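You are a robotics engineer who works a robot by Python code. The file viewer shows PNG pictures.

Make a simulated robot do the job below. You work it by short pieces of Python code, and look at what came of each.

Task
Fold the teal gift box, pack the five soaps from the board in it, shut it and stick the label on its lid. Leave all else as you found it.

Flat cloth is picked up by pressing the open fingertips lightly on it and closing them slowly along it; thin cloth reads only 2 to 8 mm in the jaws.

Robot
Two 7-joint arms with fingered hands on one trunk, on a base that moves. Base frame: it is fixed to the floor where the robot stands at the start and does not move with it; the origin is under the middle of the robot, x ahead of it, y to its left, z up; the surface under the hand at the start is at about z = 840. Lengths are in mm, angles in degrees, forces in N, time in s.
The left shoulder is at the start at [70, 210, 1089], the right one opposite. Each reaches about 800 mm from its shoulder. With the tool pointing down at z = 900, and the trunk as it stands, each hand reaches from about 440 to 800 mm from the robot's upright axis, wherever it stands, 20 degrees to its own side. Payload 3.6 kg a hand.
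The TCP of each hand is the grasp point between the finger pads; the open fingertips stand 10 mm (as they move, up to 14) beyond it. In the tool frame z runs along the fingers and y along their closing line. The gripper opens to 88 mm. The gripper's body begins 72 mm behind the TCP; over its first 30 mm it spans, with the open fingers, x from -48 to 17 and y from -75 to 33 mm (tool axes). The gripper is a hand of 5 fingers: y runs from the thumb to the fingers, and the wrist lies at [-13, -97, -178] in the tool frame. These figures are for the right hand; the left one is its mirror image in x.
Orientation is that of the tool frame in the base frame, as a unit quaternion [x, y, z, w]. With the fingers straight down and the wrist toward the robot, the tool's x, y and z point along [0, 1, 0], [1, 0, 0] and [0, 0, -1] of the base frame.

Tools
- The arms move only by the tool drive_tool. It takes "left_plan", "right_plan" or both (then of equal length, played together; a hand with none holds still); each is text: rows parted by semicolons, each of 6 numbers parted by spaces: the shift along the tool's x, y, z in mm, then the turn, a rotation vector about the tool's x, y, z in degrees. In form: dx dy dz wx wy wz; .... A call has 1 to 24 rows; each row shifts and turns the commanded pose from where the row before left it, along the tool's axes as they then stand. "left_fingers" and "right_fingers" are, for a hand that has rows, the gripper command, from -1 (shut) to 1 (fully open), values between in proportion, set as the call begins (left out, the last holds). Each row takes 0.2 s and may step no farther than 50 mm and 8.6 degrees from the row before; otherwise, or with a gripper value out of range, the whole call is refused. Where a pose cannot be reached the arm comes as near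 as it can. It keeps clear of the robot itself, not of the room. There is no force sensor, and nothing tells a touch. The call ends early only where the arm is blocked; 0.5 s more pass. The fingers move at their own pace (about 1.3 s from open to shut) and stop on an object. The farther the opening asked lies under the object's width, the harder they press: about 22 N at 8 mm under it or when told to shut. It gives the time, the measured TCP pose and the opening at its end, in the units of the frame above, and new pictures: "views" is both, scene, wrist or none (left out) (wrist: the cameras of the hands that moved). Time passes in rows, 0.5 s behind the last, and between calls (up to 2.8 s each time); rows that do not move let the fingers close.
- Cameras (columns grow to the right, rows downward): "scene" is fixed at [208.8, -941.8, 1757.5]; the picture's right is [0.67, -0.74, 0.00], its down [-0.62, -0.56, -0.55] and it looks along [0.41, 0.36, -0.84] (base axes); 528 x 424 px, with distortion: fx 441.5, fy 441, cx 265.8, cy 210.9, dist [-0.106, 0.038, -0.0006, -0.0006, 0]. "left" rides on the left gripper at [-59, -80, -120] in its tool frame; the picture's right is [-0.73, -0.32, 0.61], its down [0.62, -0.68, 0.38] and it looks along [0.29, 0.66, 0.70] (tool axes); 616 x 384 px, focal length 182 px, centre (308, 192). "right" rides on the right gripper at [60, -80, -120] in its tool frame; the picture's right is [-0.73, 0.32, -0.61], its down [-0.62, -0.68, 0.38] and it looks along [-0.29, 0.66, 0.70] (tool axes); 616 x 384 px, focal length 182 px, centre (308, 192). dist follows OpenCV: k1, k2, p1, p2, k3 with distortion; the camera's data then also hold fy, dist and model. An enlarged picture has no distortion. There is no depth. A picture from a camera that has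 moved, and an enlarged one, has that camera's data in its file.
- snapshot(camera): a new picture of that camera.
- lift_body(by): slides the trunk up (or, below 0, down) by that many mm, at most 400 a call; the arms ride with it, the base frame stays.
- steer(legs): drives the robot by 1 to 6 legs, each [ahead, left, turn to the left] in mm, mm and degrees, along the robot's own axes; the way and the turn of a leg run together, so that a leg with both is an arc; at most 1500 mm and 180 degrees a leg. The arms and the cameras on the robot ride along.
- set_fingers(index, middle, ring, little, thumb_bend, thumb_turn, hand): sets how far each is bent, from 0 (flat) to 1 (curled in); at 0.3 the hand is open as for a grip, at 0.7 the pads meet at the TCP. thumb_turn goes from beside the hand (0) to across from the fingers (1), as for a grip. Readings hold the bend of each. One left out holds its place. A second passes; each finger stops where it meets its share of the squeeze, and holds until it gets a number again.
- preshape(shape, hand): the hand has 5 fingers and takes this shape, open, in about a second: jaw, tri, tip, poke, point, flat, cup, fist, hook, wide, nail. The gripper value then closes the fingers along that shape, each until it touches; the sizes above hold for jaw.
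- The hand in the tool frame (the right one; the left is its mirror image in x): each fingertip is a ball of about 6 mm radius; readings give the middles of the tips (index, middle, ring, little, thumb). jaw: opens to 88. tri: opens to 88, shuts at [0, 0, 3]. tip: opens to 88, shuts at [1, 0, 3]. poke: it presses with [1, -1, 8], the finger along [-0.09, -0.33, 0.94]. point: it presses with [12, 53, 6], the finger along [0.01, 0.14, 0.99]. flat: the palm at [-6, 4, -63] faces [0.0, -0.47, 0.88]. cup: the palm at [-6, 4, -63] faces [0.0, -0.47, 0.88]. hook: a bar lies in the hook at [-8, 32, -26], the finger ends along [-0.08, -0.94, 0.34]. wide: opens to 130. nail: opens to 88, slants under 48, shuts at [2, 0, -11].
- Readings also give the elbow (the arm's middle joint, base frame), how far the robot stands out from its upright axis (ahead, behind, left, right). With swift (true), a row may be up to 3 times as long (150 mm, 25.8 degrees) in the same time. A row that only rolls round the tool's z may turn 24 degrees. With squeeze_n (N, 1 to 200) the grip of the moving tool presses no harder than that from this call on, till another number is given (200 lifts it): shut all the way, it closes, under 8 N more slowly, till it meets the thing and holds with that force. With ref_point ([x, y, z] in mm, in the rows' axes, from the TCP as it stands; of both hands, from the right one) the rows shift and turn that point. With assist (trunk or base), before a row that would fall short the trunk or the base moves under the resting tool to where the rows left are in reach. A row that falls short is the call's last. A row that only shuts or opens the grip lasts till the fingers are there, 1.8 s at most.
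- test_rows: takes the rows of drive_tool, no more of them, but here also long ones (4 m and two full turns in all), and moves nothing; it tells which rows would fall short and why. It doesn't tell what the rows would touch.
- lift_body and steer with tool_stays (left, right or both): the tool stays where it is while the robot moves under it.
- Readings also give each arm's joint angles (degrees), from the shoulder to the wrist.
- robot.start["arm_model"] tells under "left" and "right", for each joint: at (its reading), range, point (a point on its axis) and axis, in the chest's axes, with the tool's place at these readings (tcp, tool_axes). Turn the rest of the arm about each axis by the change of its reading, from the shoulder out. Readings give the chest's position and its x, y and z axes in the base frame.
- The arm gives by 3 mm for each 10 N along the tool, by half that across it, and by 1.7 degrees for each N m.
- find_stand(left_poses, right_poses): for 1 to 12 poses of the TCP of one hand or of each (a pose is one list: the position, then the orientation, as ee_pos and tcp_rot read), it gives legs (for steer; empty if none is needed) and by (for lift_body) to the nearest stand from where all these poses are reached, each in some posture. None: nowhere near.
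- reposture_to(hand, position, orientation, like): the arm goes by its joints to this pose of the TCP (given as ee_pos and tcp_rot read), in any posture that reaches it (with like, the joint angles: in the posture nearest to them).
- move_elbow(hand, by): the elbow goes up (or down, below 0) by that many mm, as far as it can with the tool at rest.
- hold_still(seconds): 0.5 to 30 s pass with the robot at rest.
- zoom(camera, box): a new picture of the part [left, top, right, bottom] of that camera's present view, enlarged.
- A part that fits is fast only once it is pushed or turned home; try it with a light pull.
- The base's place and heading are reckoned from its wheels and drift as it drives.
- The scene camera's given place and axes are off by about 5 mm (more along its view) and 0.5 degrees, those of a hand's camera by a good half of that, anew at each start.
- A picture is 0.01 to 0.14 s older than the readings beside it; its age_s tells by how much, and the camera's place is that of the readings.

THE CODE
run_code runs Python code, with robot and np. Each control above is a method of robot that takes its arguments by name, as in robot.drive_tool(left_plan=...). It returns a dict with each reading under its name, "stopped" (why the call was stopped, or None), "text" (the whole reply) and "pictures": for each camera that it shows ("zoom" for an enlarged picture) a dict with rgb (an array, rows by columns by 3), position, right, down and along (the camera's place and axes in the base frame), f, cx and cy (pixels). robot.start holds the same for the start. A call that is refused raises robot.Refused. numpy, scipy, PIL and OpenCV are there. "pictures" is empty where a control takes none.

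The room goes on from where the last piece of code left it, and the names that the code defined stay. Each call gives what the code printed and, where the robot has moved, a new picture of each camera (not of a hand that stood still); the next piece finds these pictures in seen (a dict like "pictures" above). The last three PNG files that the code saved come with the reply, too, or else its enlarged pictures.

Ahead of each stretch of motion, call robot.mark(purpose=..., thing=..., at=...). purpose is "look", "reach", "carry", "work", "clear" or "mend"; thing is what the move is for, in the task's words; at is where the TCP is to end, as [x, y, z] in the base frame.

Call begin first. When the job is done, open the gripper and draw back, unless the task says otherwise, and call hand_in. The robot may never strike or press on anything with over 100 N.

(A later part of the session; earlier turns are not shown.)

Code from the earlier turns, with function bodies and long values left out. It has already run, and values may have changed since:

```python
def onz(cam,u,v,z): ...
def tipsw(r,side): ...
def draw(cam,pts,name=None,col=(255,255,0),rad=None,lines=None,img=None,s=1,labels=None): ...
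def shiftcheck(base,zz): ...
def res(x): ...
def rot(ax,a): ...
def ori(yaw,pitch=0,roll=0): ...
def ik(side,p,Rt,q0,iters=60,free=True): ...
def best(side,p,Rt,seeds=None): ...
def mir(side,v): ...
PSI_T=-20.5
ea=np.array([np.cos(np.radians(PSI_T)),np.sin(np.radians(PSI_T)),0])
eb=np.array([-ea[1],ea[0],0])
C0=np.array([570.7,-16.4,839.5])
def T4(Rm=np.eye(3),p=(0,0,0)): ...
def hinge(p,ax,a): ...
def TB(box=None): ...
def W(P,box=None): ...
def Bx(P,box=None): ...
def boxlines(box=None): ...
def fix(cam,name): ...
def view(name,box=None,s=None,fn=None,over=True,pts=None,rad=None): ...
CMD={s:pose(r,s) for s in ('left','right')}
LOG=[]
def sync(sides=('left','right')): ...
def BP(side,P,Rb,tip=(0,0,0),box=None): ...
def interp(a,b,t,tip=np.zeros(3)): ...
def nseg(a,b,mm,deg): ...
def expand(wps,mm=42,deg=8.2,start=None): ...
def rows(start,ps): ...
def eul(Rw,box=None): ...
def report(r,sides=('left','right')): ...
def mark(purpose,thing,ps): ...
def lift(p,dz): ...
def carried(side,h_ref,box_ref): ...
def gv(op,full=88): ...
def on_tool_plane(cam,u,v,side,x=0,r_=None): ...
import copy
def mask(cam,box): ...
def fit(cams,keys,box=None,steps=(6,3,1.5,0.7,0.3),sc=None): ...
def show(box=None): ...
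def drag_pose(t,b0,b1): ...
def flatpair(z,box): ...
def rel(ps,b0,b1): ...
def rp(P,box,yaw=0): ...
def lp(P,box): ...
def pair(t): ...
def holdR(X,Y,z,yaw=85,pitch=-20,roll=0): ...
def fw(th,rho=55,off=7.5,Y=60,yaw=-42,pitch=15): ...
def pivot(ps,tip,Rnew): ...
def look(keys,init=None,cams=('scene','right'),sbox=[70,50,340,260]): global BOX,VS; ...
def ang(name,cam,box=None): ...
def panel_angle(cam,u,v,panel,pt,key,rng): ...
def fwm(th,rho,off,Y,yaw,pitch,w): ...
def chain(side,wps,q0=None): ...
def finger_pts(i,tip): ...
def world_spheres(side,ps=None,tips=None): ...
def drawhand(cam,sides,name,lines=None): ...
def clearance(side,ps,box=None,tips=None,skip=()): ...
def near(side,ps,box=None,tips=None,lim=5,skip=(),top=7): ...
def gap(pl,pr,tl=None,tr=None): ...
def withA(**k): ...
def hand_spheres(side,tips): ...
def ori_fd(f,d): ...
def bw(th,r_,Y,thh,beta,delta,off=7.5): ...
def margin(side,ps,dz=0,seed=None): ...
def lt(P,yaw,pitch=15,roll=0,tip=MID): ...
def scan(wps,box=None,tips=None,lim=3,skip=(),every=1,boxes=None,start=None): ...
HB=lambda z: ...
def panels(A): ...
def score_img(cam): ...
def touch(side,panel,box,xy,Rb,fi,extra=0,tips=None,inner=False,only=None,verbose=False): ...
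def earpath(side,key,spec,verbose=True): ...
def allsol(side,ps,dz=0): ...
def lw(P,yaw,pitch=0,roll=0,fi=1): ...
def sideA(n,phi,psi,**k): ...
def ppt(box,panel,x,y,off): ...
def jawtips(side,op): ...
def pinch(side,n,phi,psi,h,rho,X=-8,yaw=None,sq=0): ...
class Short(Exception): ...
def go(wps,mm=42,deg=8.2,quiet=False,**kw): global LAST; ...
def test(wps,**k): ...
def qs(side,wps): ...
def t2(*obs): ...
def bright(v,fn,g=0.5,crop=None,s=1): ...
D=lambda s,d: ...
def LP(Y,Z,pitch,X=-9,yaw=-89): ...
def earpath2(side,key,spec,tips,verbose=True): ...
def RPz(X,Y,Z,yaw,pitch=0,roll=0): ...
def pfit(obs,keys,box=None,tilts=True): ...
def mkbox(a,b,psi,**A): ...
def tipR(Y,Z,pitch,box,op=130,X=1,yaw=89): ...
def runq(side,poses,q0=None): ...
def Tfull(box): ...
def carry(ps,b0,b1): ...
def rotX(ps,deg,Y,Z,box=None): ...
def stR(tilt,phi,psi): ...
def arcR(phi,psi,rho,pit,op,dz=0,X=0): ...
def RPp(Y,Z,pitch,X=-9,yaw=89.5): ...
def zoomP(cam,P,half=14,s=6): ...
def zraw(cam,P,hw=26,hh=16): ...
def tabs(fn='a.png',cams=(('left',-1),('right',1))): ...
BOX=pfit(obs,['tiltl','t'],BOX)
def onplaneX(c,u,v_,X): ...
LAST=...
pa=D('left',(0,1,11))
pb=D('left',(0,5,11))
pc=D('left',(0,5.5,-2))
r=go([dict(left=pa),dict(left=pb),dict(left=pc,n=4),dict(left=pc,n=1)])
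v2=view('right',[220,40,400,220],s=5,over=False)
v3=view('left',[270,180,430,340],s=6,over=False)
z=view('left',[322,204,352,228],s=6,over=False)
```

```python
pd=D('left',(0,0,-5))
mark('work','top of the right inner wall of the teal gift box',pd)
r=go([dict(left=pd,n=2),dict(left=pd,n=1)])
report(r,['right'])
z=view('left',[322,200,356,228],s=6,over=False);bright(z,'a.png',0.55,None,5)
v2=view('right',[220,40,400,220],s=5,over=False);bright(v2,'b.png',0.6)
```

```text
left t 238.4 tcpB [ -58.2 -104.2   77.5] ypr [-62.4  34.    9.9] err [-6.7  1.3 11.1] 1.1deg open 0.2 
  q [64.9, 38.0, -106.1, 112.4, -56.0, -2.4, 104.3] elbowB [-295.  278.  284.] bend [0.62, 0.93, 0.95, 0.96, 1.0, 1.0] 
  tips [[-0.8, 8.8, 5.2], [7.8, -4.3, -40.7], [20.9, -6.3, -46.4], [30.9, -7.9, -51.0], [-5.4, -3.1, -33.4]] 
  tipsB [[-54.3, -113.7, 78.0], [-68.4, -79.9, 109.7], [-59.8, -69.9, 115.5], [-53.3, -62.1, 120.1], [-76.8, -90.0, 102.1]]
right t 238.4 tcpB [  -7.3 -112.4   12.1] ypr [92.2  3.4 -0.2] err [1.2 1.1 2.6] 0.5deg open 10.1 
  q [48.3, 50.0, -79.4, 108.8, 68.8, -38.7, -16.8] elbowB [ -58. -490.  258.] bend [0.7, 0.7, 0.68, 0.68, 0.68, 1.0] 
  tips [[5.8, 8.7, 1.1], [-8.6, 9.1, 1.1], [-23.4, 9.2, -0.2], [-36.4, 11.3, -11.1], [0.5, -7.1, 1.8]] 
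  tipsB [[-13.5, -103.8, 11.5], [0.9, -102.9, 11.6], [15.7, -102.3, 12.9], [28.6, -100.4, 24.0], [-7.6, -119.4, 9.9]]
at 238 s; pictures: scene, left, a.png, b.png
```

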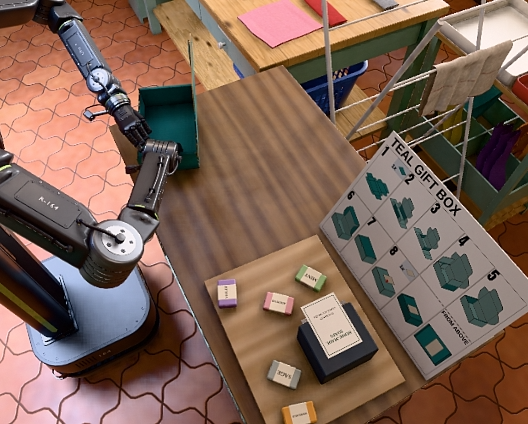

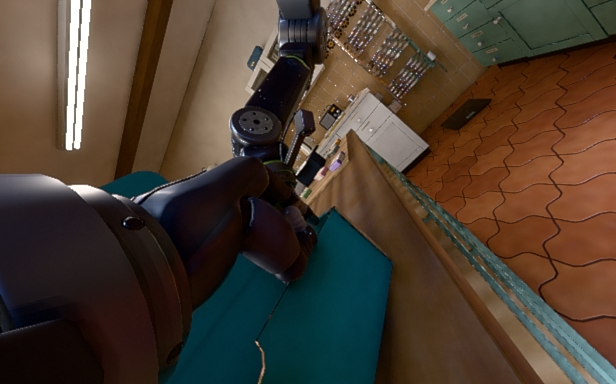

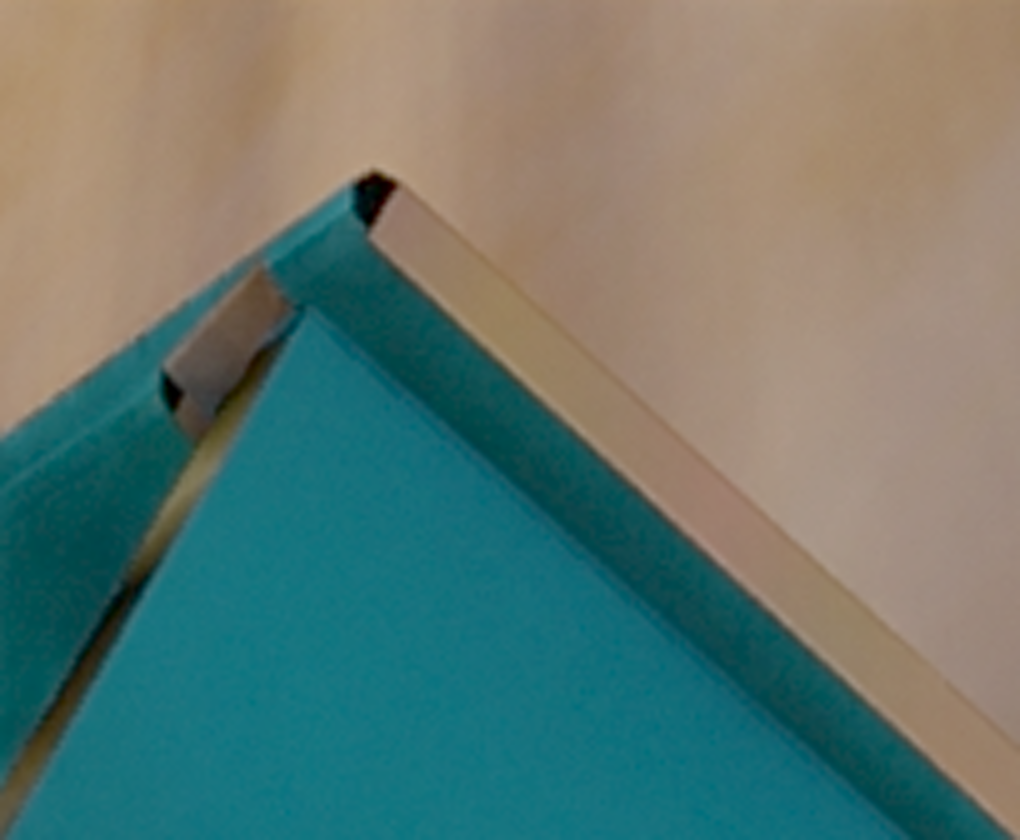

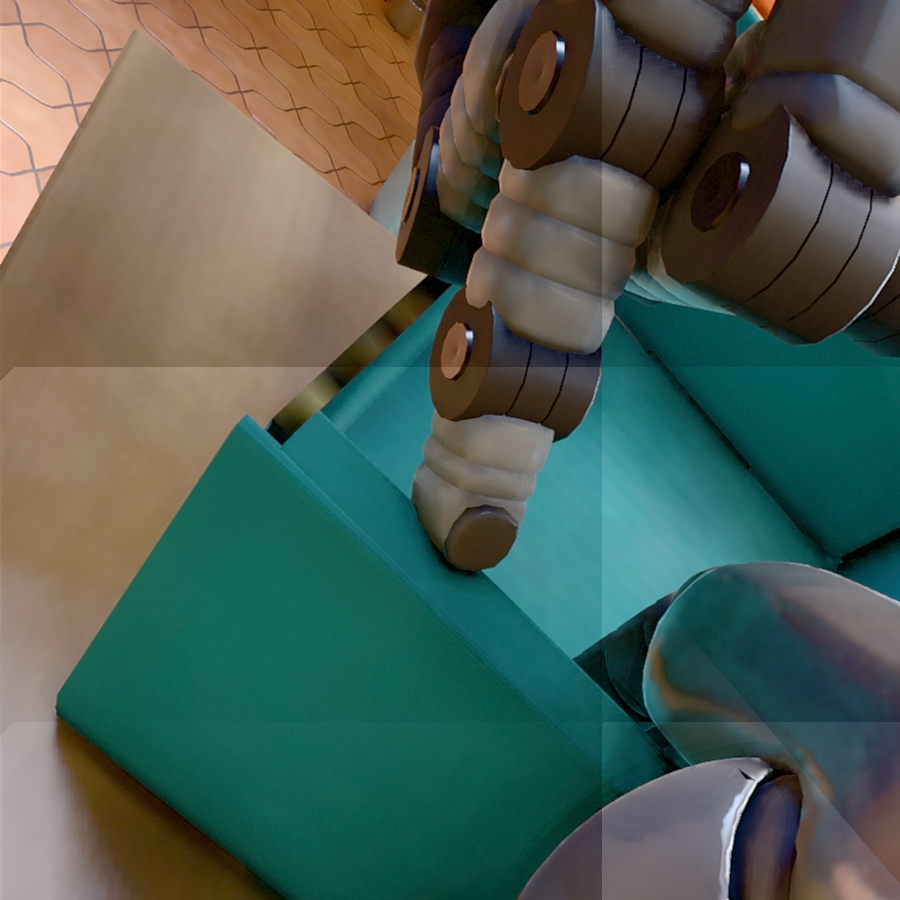

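```python
park=BP('left',(15,130,125),ori(-85,5))
w=[dict(left=D('left',(0,3,14)),n=4),dict(left=D('left',(0,15,50))),dict(left=park)]
print(near('left',park,lim=25));
if test(w):
    mark('clear','top of the right inner wall of the teal gift box',park)
    r=go(w);report(r,['right'])
    tabs('a.png')
    v3=view('left',s=1.5,over=False);bright(v3,'c.png',0.6)
```

```text
little1/wL 17, palm/wL 17, little2/wL 20, littletip/wL 22
left 11 rows: every row is in reach
left t 241.4 tcpB [ 14.8 133.8 127.4] ypr [-84.9   5.2  -0.1] err [-0.2  3.8  2.4] 0.2deg open 0.2 
  q [85.5, 37.3, -102.1, 72.3, -44.9, 66.3, 93.2] elbowB [-266.  284.  372.] bend [0.71, 0.93, 0.95, 0.96, 1.0, 1.0] 
  tips [[-1.6, -0.2, 2.1], [7.8, -4.3, -40.7], [20.9, -6.3, -46.4], [30.9, -7.9, -51.0], [-5.4, -3.1, -33.4]] 
  tipsB [[13.2, 133.7, 125.3], [21.9, 142.5, 167.5], [34.7, 146.2, 173.0], [44.5, 149.0, 177.4], [8.9, 139.5, 160.4]]
right t 241.4 tcpB [  -7.2 -111.7   10.9] ypr [92.3  3.2  0. ] err [1.3 1.8 1.4] 0.4deg open 10.2 
  q [48.4, 50.1, -79.4, 109.6, 68.2, -39.2, -16.0] elbowB [ -55. -495.  261.] bend [0.69, 0.69, 0.67, 0.68, 0.68, 1.0] 
  tips [[5.4, 9.3, 2.0], [-8.9, 10.8, 0.9], [-22.7, 10.1, 0.1], [-36.4, 11.3, -11.1], [0.9, -5.9, 0.3]] 
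  tipsB [[-13.0, -102.6, 9.4], [1.2, -100.6, 10.6], [15.0, -100.7, 11.3], [28.7, -99.6, 22.6], [-7.9, -117.6, 10.3]]
at 241 s; pictures: scene, left, a.png, c.png
```

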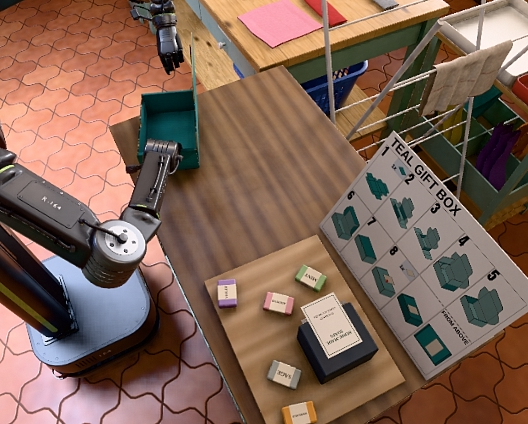

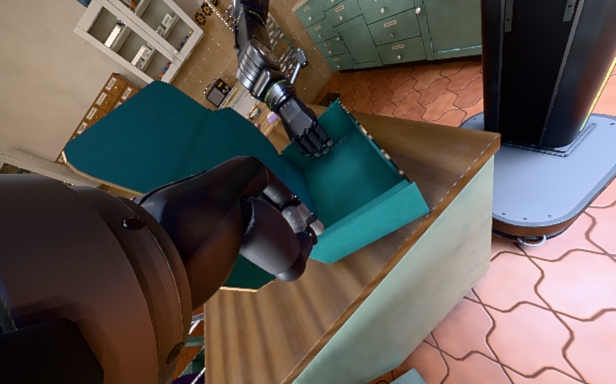

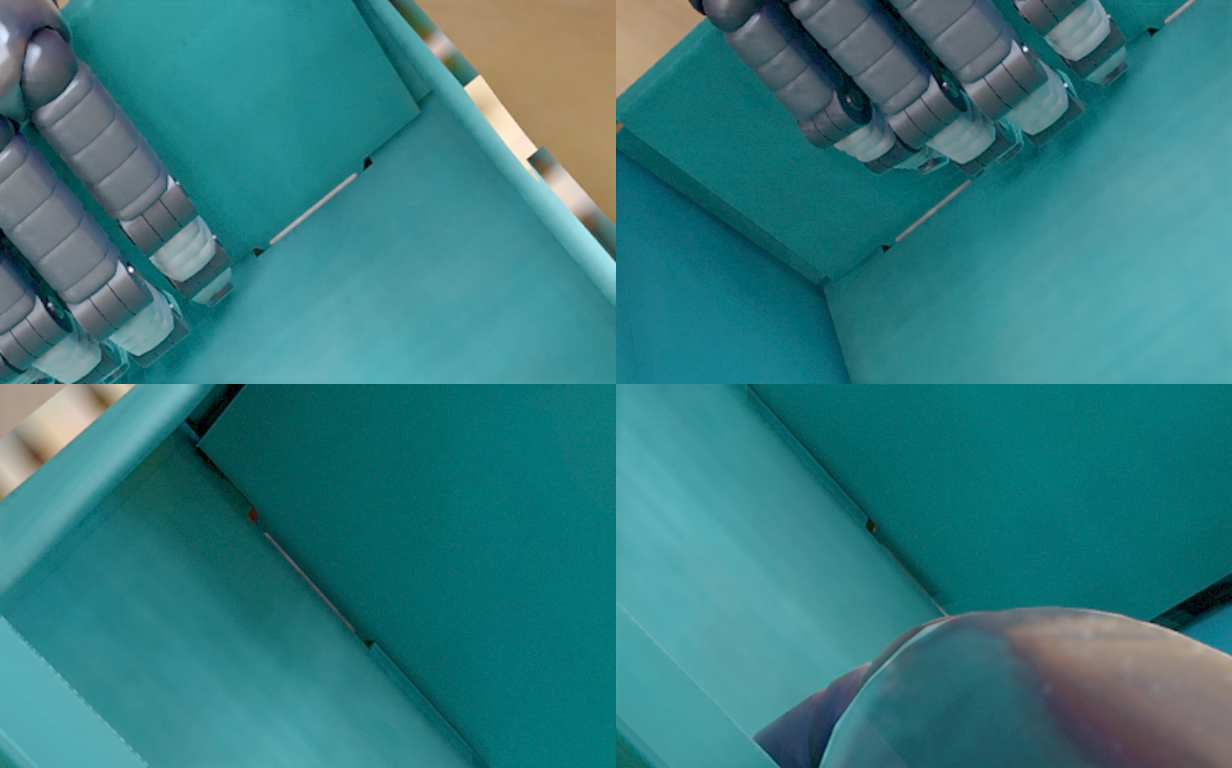

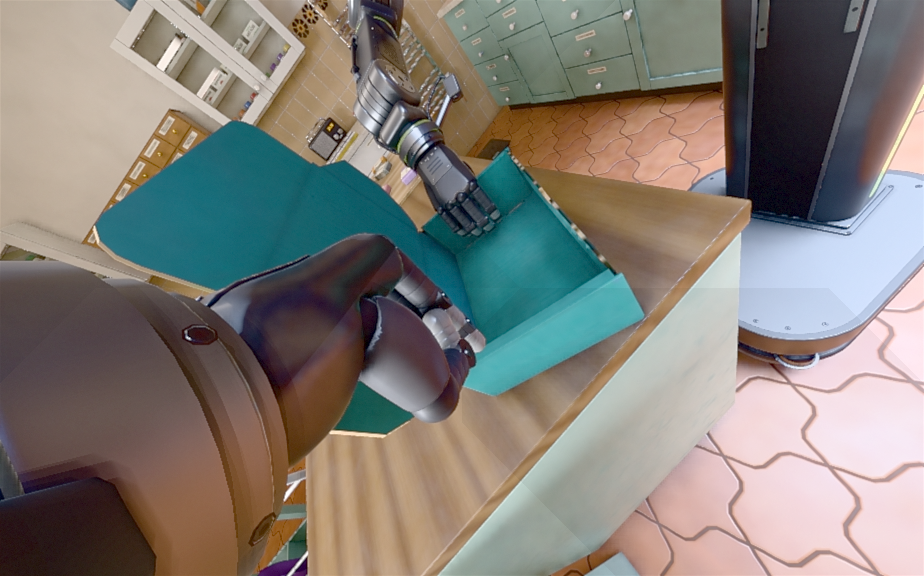

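```python
b0=copy.deepcopy(BOX);b0['A'].update(tiltl=0)
b1=mkbox(152,-135,5,tiltl=0)
R0_=D('right',(0,0,9));R1_=carry(R0_,b0,b1);L1_=carry(D('left',(-10,15,10)),b0,b1)
Rm_=carry(R0_,b0,mkbox(149,-134,-8,tiltl=0));Lm_=carry(D('left',(-10,15,10)),b0,mkbox(149,-134,-8,tiltl=0))
w=[dict(right=R0_,left=D('left',(-10,15,10))),dict(right=Rm_,left=Lm_,n=3),dict(right=R1_,left=L1_,n=3)]
qs('right',w);qs('left',w)
if test(w):
    mark('carry','teal gift box',R1_)
    r=go(w)
    BOX=b1;VS=[view('scene',[60,0,300,250],s=4)]
    BOX=fit(VS,['x','y','psi','lid'],box=BOX);show()
    draw(VS[0],np.vstack([tipsw(LAST,'left'),tipsw(LAST,'right')]),'a.png',lines=boxlines(),rad=6)
```

```text
right q min [ 49.  40. -80.  84.  69. -57. -68.] max [ 56.  51. -77. 110. 103. -40. -16.] maxerr 0.0
left q min [  86.   39. -112.   73.  -59.   39.   93.] max [  93.   56. -102.  105.  -45.   67.  127.] maxerr 0.2
left 7 rows: every row is in reach
right 7 rows: every row is in reach
left t 244.1 tcpB [-54.3 135.2 137.7] ypr [-58.8   5.1   0. ] err [-1.6  2.9  2.7] 0.2deg open 0.2 
  q [93.4, 58.0, -111.2, 106.3, -59.8, 39.5, 127.9] elbowB [-363.  333.  399.] bend [0.71, 0.93, 0.95, 0.96, 1.0, 1.0] 
  tips [[-1.6, -0.2, 2.1], [7.8, -4.3, -40.7], [20.9, -6.3, -46.4], [30.9, -7.9, -51.0], [-5.4, -3.1, -33.4]] 
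  tipsB [[-55.7, 134.4, 135.6], [-51.7, 146.0, 177.9], [-41.8, 154.9, 183.4], [-34.3, 161.8, 187.8], [-62.1, 137.6, 170.7]]
right t 244.1 tcpB [  51.9 -103.9   17.5] ypr [118.4   2.9   0.2] err [ 2.1  1.4 -1. ] 0.3deg open 10.6 
  q [55.2, 40.2, -75.8, 84.9, 101.5, -58.1, -66.9] elbowB [ -31. -441.  261.] bend [0.67, 0.69, 0.7, 0.68, 0.68, 1.0] 
  tips [[2.0, 10.8, 2.2], [-7.9, 9.5, 0.7], [-23.0, 7.6, -1.2], [-36.4, 11.3, -11.1], [1.8, -6.9, 1.2]] 
  tipsB [[45.0, -95.3, 15.8], [54.3, -91.8, 17.2], [68.6, -86.3, 19.0], [78.9, -77.1, 29.0], [53.6, -110.8, 16.0]]
a 170.0 b -133.8 rel.psi -5.2 {'f': 90.4, 'efL': 90.0, 'efR': 90.0, 'b': 85.9, 'lid': 0.0, 'wL': 9.4, 'wR': -1.6, 'ebL': 90.0, 'ebR': 90.0, 'oL': 90.0, 'sL': 90.0, 'iL': 90.0, 't': 0.1, 'tiltr': 0, 'tilt': 0.0, 'oR': 90.0, 'sR': 90.0, 'iR': 90.0, 'tiltl': 0}
at 244 s; pictures: scene, right, left, a.png
```

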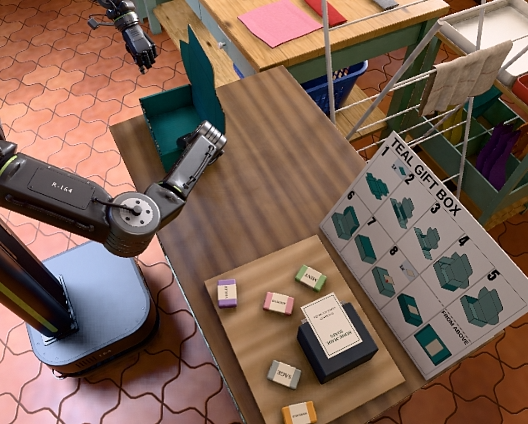

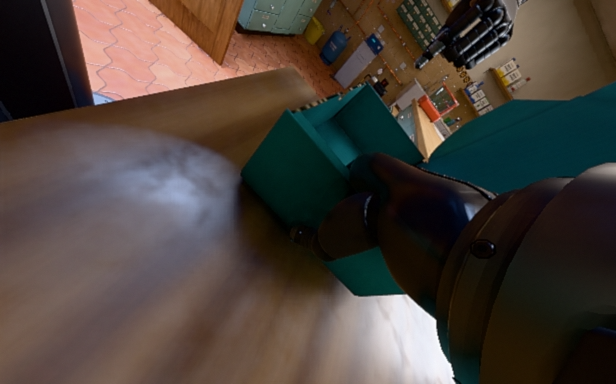

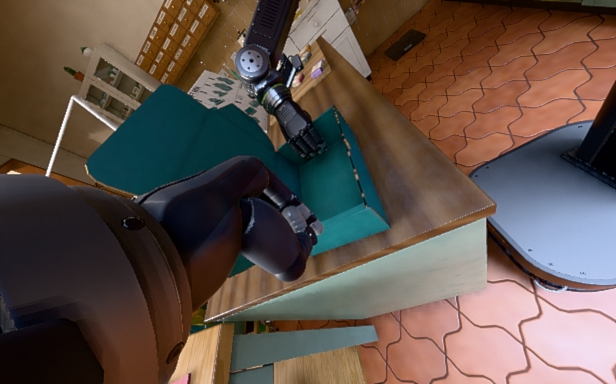

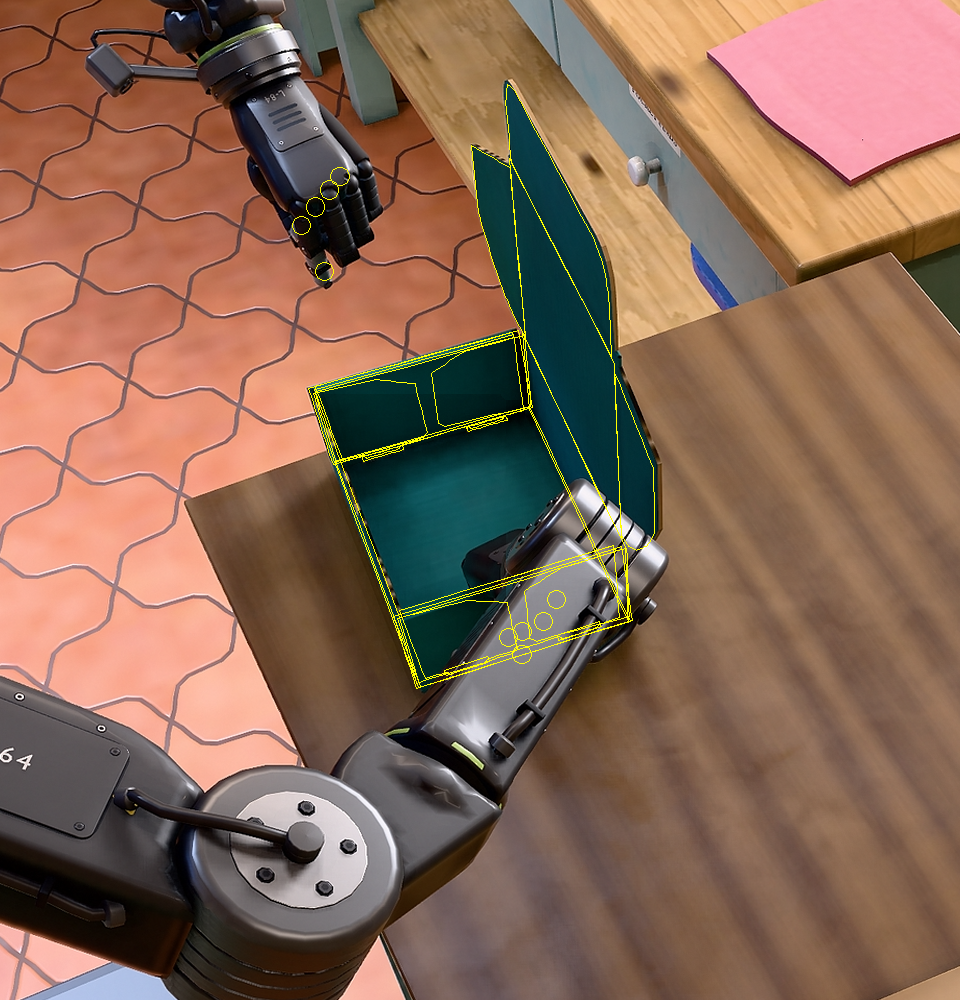

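```python
SV=view('scene',[195,225,395,424],s=5.5,fn='a.png',over=False)
LV=view('left',[280,35,345,100],s=6,over=False);bright(LV,'b.png',0.8,None,2.5)
```

```text
at 244 s; pictures: a.png, b.png
```

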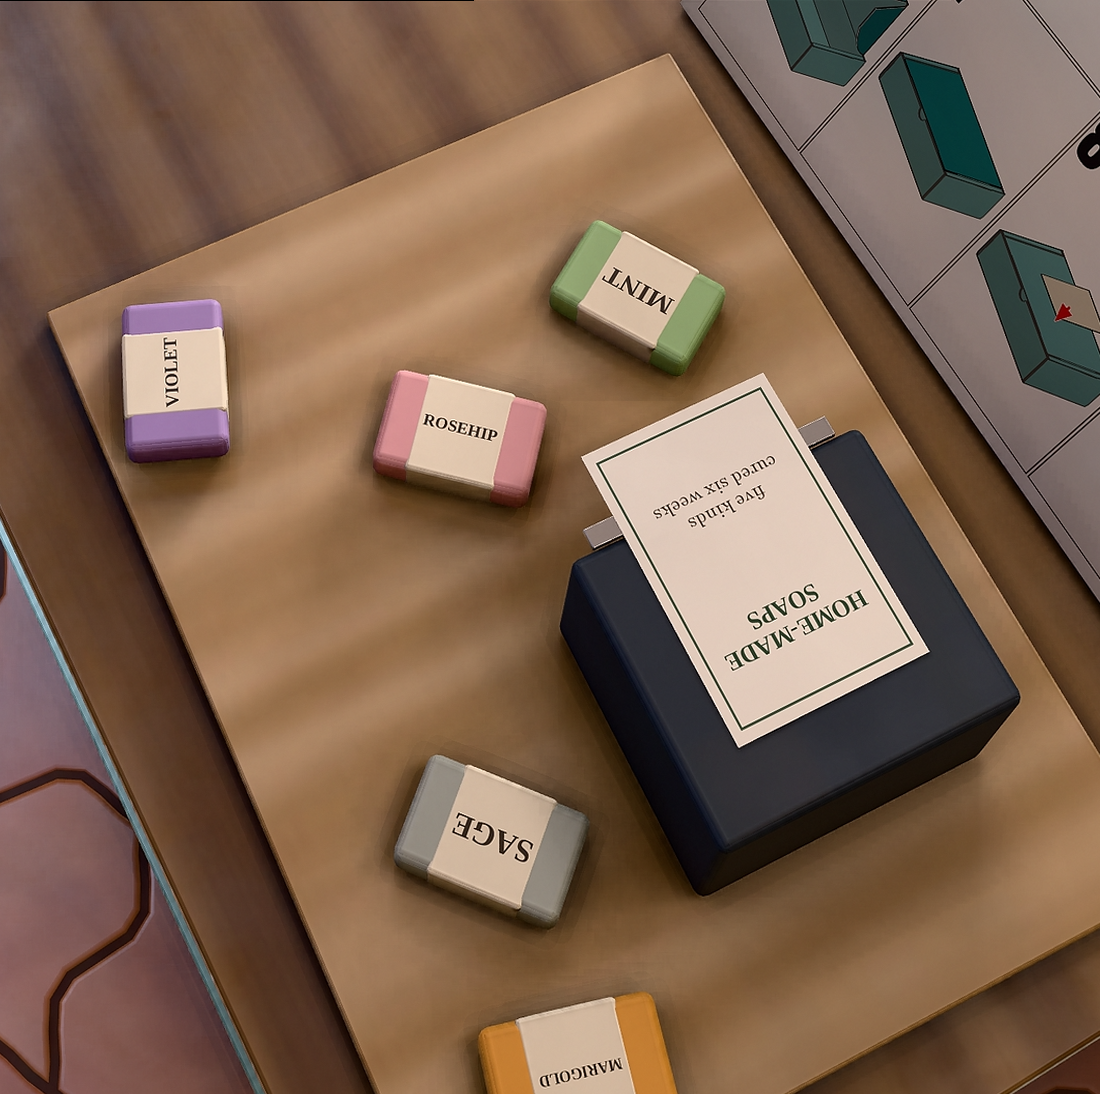

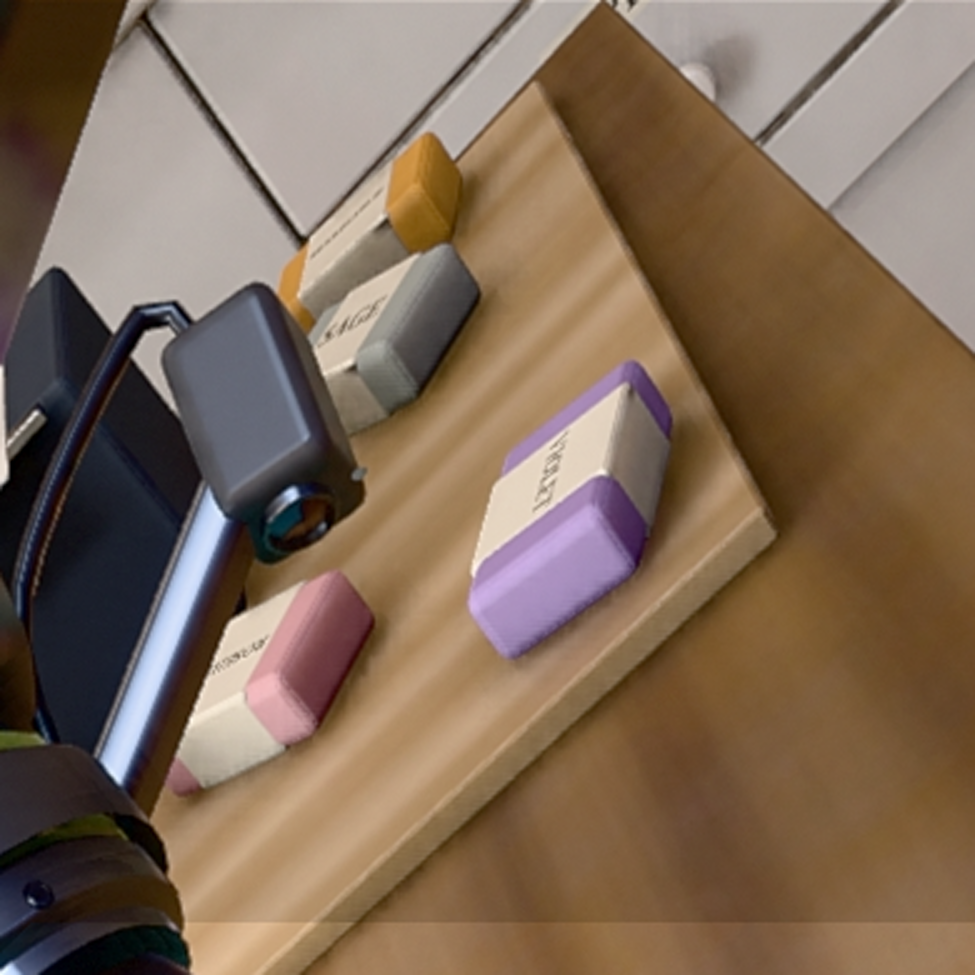

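```python
def TA(P): P=np.asarray(P);d=P-C0;return np.array([d@ea,d@eb,P[2]]).round(1)
k=2.5
for nm,obs in dict(boardTop=[(SV,48,313),(LV,760/k,508/k)],vio1=[(SV,123,336),(LV,606/k,474/k)],vio2=[(SV,221,328),(LV,472/k,572/k)],vio3=[(SV,126,415),(LV,628/k,383/k)],vio4=[(SV,227,408),(LV,502/k,473/k)],rose1=[(SV,429,376),(LV,245/k,690/k)],rose2=[(SV,407,468),(LV,303/k,581/k)],sage1=[(SV,467,766),(LV,355/k,360/k)],sage2=[(SV,428,871),(LV,420/k,253/k)],mari=[(SV,517,1019),(LV,388/k,208/k)],dispTop=[(SV,723,849),(LV,55/k,266/k)],dispTop2=[(SV,573,560),(LV,55/k,266/k)]).items():
    P,e=t2(*obs);print(nm,P.round(1),TA(P),e)
print('board bottom corner',TA(onz(LV,776/k,535/k,839.5)))
```

```text
boardTop [ 419.3 -573.5  847.9] [  53.3 -574.8  847.9] [3.3, 2.5]
vio1 [ 428.6 -609.8  865. ] [  74.7 -605.6  865. ] [4.4, 3.2]
vio2 [ 456.4 -636.4  865.4] [ 110.1 -620.8  865.4] [3.6, 2.4]
vio3 [ 405.4 -634.1  865.8] [  61.4 -636.4  865.8] [3.0, 2.1]
vio4 [ 431.8 -661.1  866.6] [  95.7 -652.5  866.6] [0.7, 0.7]
rose1 [ 495.6 -711.2  865.8] [ 173.  -677.1  865.8] [3.4, 2.0]
rose2 [ 462.5 -729.7  865.7] [ 148.5 -706.   865.7] [5.4, 3.2]
sage1 [ 392.7 -818.9  865.7] [ 114.3 -814.   865.7] [3.8, 1.9]
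sage2 [ 356.9 -832.2  866.1] [  85.5 -839.   866.1] [5.4, 2.8]
mari [ 339.7 -885.8  867. ] [  88.1 -895.2  867. ] [2.1, 0.9]
dispTop [ 417.7 -907.3  921.7] [ 168.6 -888.   921.7] [6.1, 2.8]
dispTop2 [ 448.7 -810.5  940.5] [ 163.8 -786.5  940.5] [11.2, 6.3]
board bottom corner [  54.6 -580.   839.5]
at 244 s; pictures: none, as the robot has not moved
```

```python
bands=dict(violet=[(123,336),(221,328),(227,408),(126,415)],rosehip=[(429,376),(407,468),(494,486),(516,393)],mint=[(622,231),(577,307),(655,348),(699,270)],sage=[(467,766),(428,871),(520,908),(557,802)])
SOAP={}
for n,pts in bands.items():
    P=np.array([onz(SV,u,w_,866) for u,w_ in pts]);c=P.mean(0)
    wv=((P[1]-P[0])+(P[2]-P[3]))/2;lv=((P[3]-P[0])+(P[2]-P[1]))/2
    SOAP[n]=dict(c=c,ang=np.degrees(np.arctan2(wv[1],wv[0])))
    print(n,c.round(1),TA(c),'width dir',round(SOAP[n]['ang'],1),'rel table',round(SOAP[n]['ang']-PSI_T,1),np.linalg.norm(wv).round(1),np.linalg.norm(lv).round(1))
P0,P1=onz(SV,517,1019,866),onz(SV,615,997,866);lv=(P1-P0);print(np.linalg.norm(lv));lv/=np.linalg.norm(lv);wv=np.array([lv[1],-lv[0],0])
c=(P0+P1)/2+wv*19.3;SOAP['marigold']=dict(c=c,ang=np.degrees(np.arctan2(wv[1],wv[0])));print('marigold',c.round(1),TA(c),SOAP['marigold']['ang']-PSI_T)
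print('violet length',np.linalg.norm(onz(SV,171,301,865)-onz(SV,177,448,865)))
mark('carry','teal gift box',(CMD['right'][0]-260*eb,None))
r=robot.steer(legs=[[0,-260,0]]);LAST=r;LOG.append(r)
print(r['text'])
```

```text
violet [ 429.6 -635.2  866. ] [  84.5 -629.   866. ] width dir -43.8 rel table -23.3 38.9 33.3
rosehip [ 485.8 -735.   866. ] [ 172.1 -702.8  866. ] width dir -152.1 rel table -131.6 38.6 34.2
mint [ 577.7 -749.2  866. ] [ 263.2 -683.9  866. ] width dir -168.9 rel table -148.4 38.7 34.6
sage [ 379.2 -841.   866. ] [ 109.4 -839.5  866. ] width dir -160.2 rel table -139.7 38.3 34.1
34.276434633353986
marigold [ 341.4 -911.2  866. ] [  98.6 -918.5  866. ] -106.32393174213834
violet length 61.44839846070007
t: 246.1
left_ee_pos: [621.4, -292.9, 976.1]
left_tcp_rot: [0.994, -0.096, -0.004, 0.044]
left_opening: 0.2
left_shape: poke
left_bend: [0.71, 0.93, 0.95, 0.96, 1.0, 1.0]
left_fingertips: [[-1.6, -0.2, 2.1], [7.8, -4.3, -40.7], [20.9, -6.3, -46.4], [30.9, -7.9, -51.0], [-5.4, -3.1, -33.4]]
left_joint angles: [93.4, 58.0, -111.3, 106.4, -60.0, 39.3, 128.0]
left_elbow: [524.1, 59.8, 1239.5]
right_ee_pos: [538.2, -543.8, 855.3]
right_tcp_rot: [0.121, 0.992, 0.022, 0.001]
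right_opening: 9.5
right_shape: wide
right_bend: [0.67, 0.69, 0.7, 0.68, 0.68, 1.0]
right_fingertips: [[2.0, 10.8, 2.2], [-8.6, 10.1, 0.8], [-23.2, 7.7, 0.0], [-36.4, 11.3, -11.1], [0.1, -5.7, 2.0]]
right_joint angles: [55.1, 40.2, -75.8, 84.9, 101.5, -58.1, -67.0]
right_elbow: [251.3, -734.8, 1102.1]
trunk travel left (down, up): [-774.0, 166.0]
robot x, y, heading: [127.0, -278.3, -20.6]
stands out: [559.0, 267.0, 532.0, 457.0]
chest position: [130.7, -274.3, 1239.0]
chest axes: [[0.9358, -0.3524, -0.003], [0.3524, 0.9358, -0.0025], [0.0037, 0.0013, 1.0]]
at 246 s; pictures: scene, right, left
```

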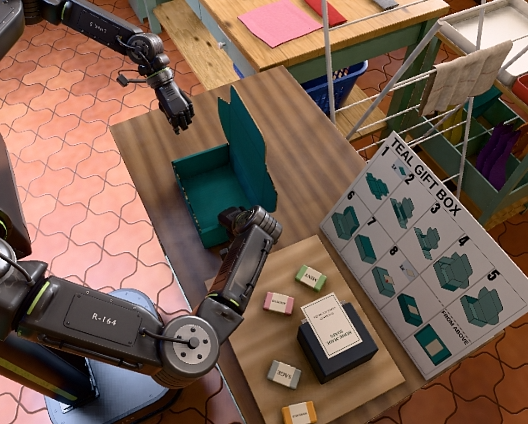

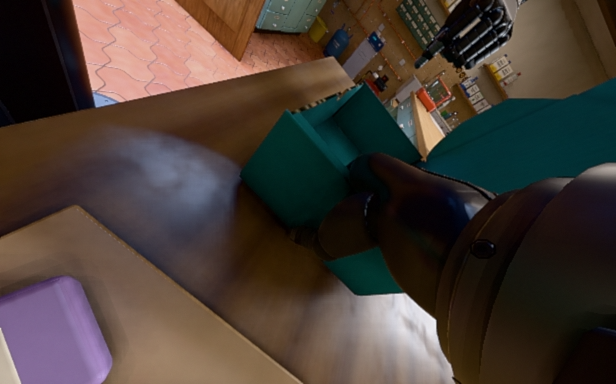

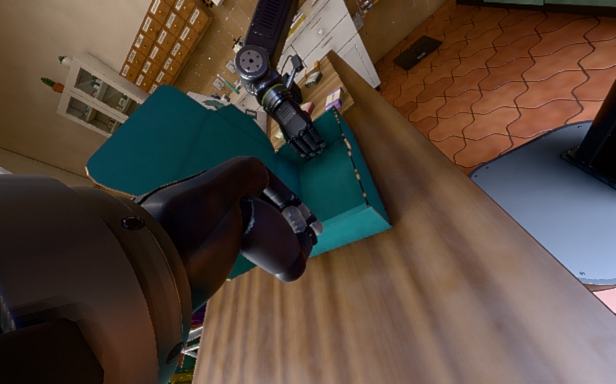

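```python
sync()
BOX['O']=BOX['O']-257*eb;BOX['A'].update(tiltr=1.5)
VS=[view('scene',[130,50,330,290],s=4)]
BOX=fit(VS,['x','y','psi','lid'],box=BOX);show()
draw(VS[0],np.vstack([tipsw(LAST,'left'),tipsw(LAST,'right')]),'a.png',lines=boxlines(),rad=6)
v2=view('right',[0,40,400,384],s=2.6,over=False)
BC=onz(SV,48,313,848);print(BC)
vb=np.array([onz(SV,u,w_,866) for u,w_ in bands['violet']])
draw(v2,np.vstack([BC,vb,C0]),'b.png',lines=boxlines(),rad=1.5)
v3=view('left',[200,30,420,270],s=4,over=False)
draw(v3,np.vstack([BC,vb]),'c.png',lines=boxlines(),rad=1.5)
```

```text
a 168.1 b -392.4 rel.psi -5.2 {'f': 90.4, 'efL': 90.0, 'efR': 90.0, 'b': 85.9, 'lid': 0.0, 'wL': 9.4, 'wR': -1.6, 'ebL': 90.0, 'ebR': 90.0, 'oL': 90.0, 'sL': 90.0, 'iL': 90.0, 't': 0.1, 'tiltr': 1.5, 'tilt': 0.0, 'oR': 90.0, 'sR': 90.0, 'iR': 90.0, 'tiltl': 0}
[ 418.14 -573.11  848.  ]
at 246 s; pictures: a.png, b.png, c.png
```

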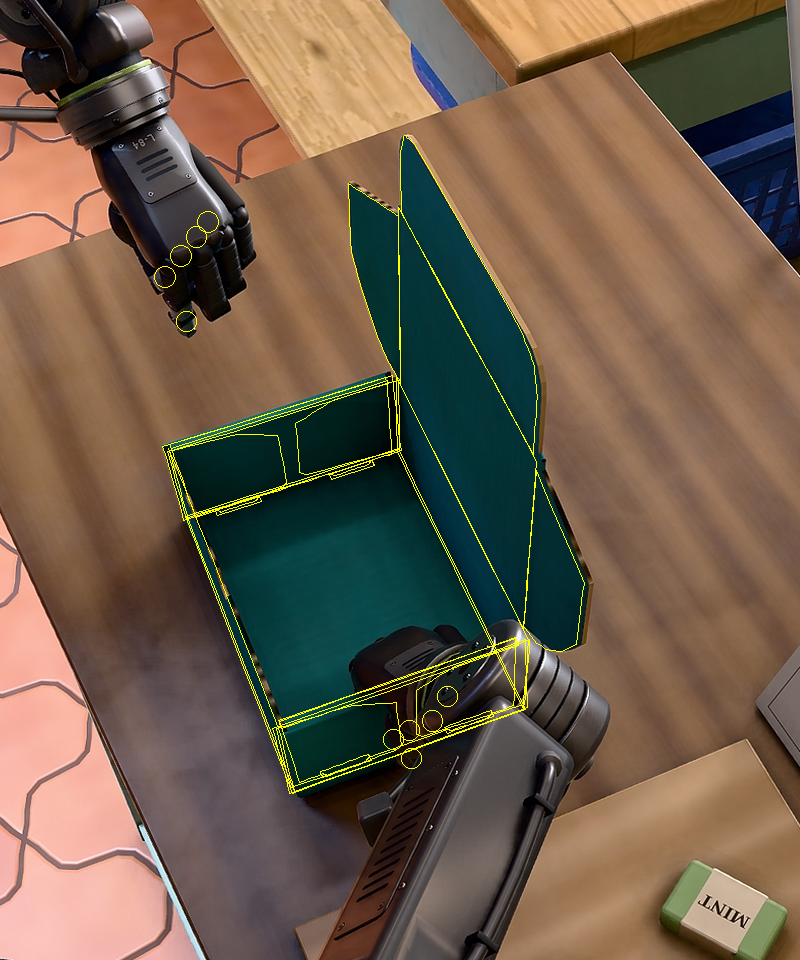

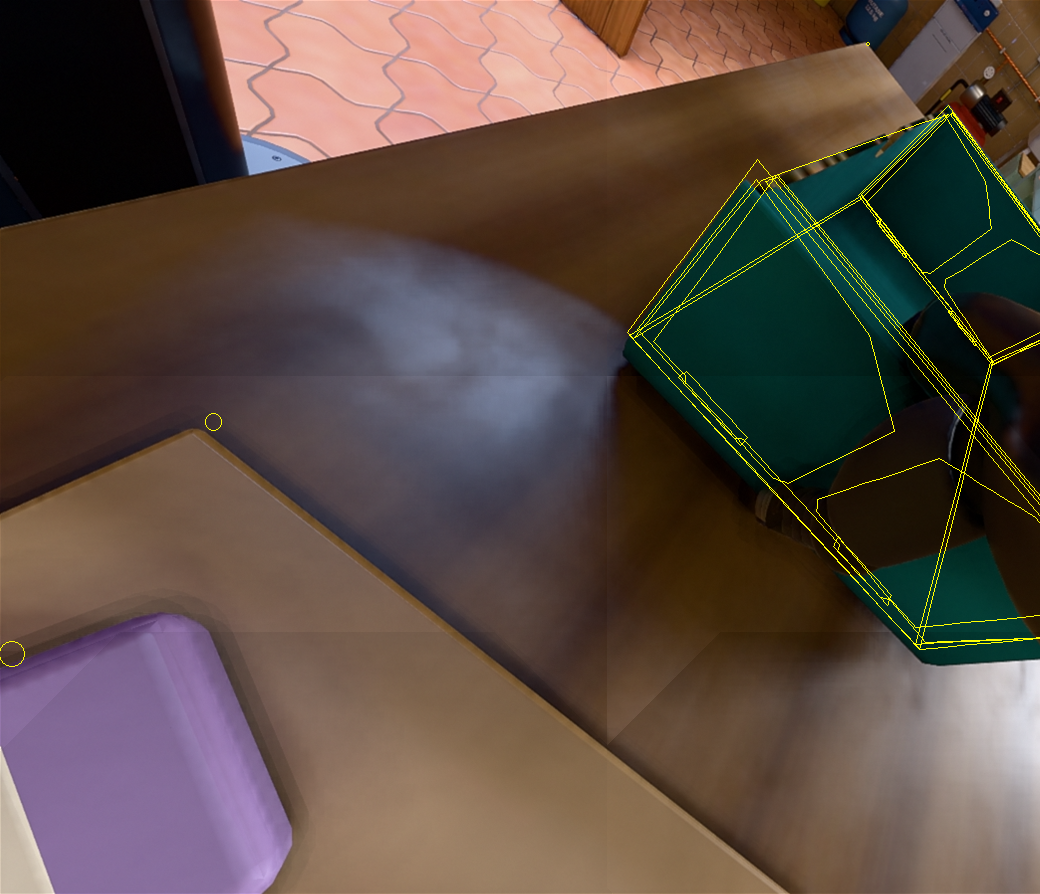

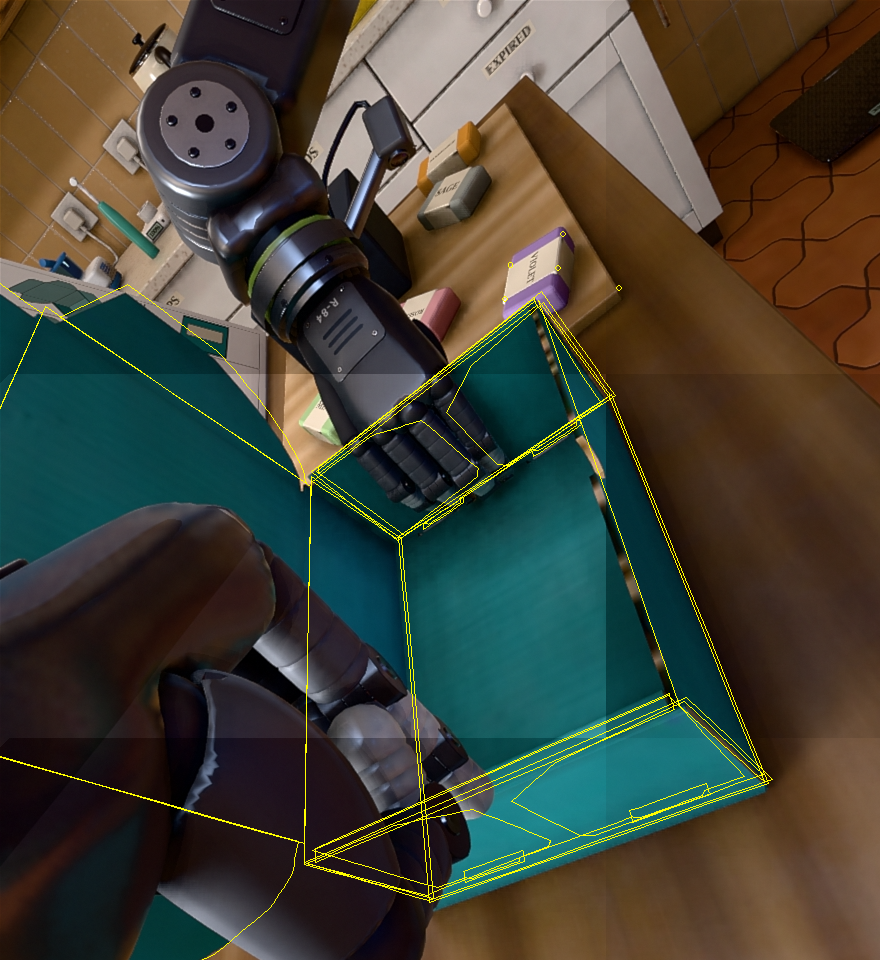

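```python
BOX['A']['tiltr']=0
p=D('right',(0,0,-5))
mark('clear','right wall of the teal gift box',p)
r=go([dict(right=p,n=2)],quiet=True)
r=go([dict(right=p,n=2),dict(right=D('right',(0,0,14)),n=1)],right_fingers=gv(55,130))
tabs('a.png')
v3=view('left',[270,90,380,180],s=6,over=False);bright(v3,'c.png',0.6,None,1.5)
```

```text
right t 249.8 tcpB [  -2.6 -113.4   26.9] ypr [101.8   2.9   0.1] err [0.9 0.3 2.4] 0.4deg open 54.9 
  q [55.6, 40.6, -75.3, 86.1, 101.3, -58.7, -65.9] elbowB [-179. -416.  262.] bend [0.45, 0.45, 0.45, 0.45, 0.46, 0.99] 
  tips [[5.3, 34.1, 4.5], [-9.5, 34.1, 3.1], [-23.0, 33.4, 0.9], [-36.2, 35.3, -11.1], [-0.4, -34.6, 1.9]] 
  tipsB [[-14.8, -80.9, 24.1], [-0.3, -78.0, 25.5], [13.1, -76.0, 27.6], [25.8, -72.0, 39.7], [4.9, -147.1, 23.3]]
at 250 s; pictures: scene, right, a.png, c.png
```

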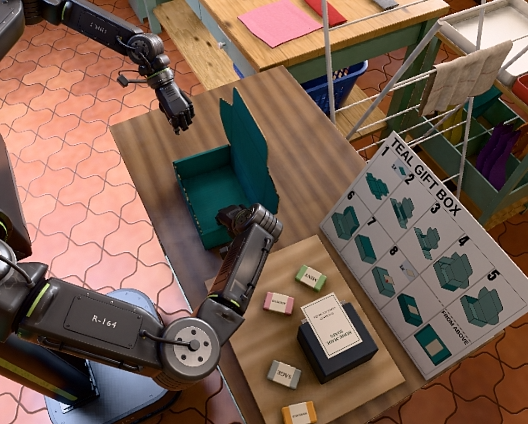

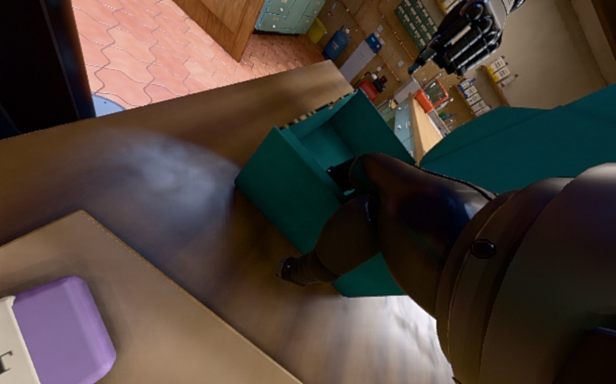

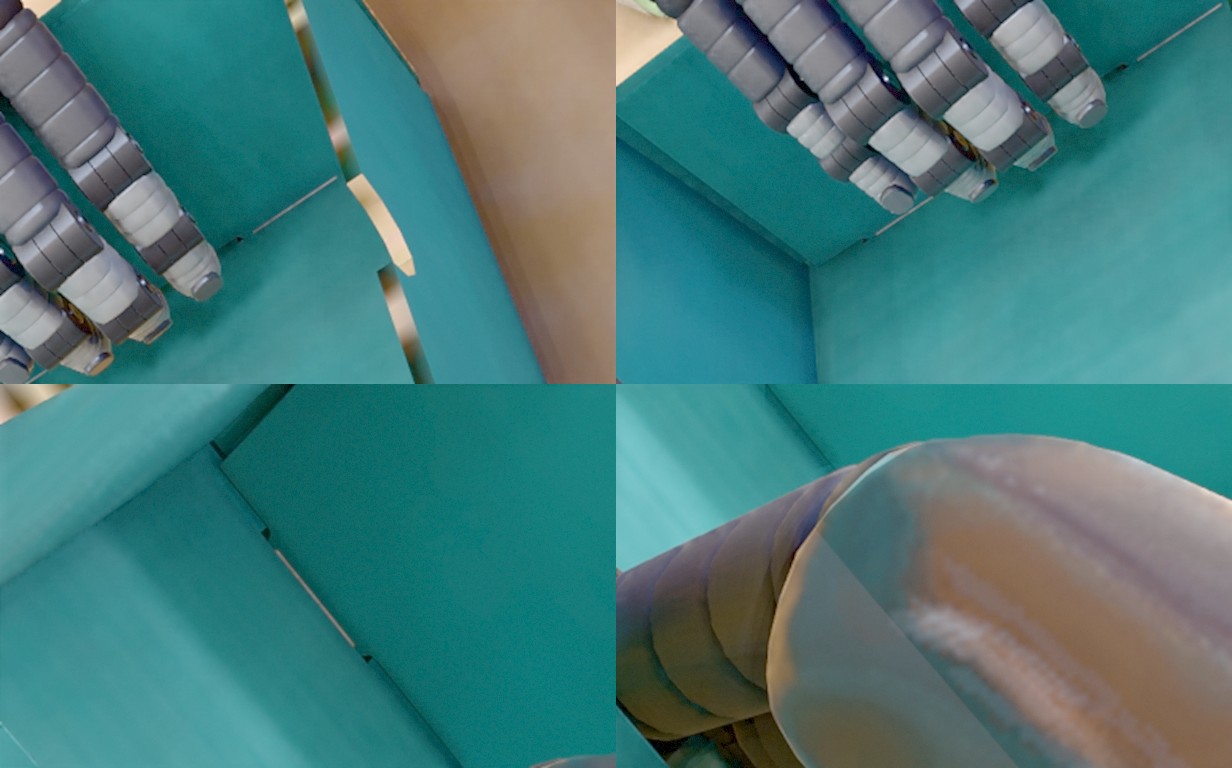

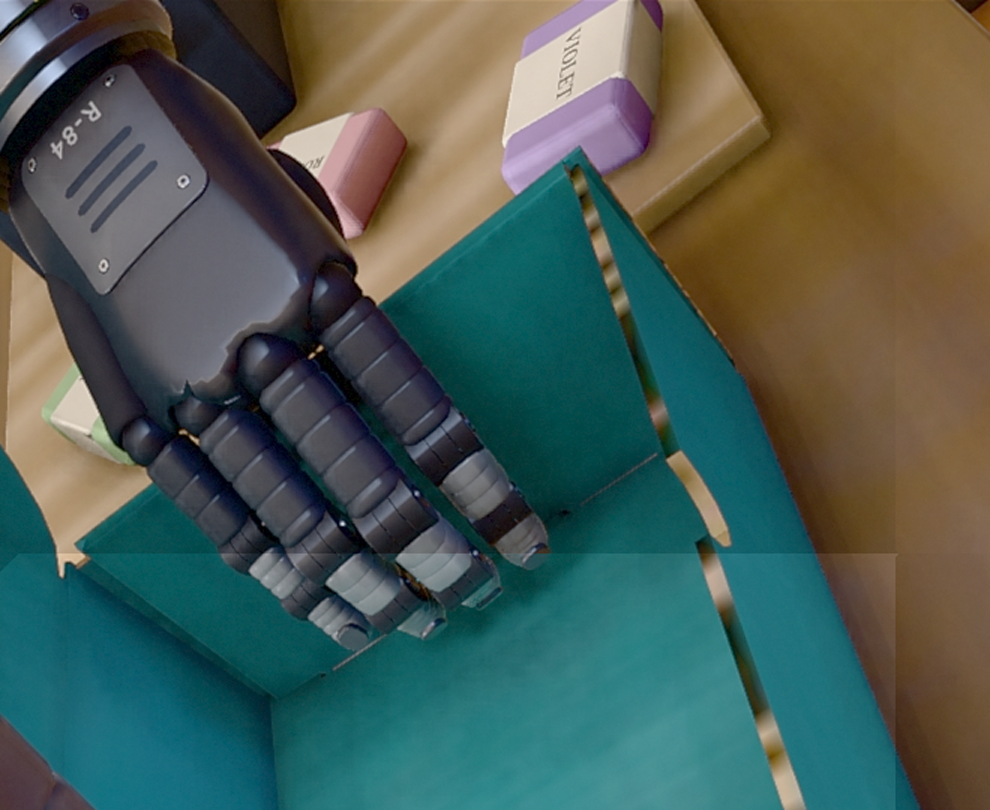

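```python
v=view('scene',[160,70,300,260],s=5,over=False);bright(v,'a.png',0.7)
v2=view('right',[220,70,460,310],s=4,over=False);bright(v2,'b.png',0.6)
v3=view('left',[250,90,410,270],s=5,over=False);bright(v3,'c.png',0.65)
```

```text
at 250 s; pictures: a.png, b.png, c.png
```

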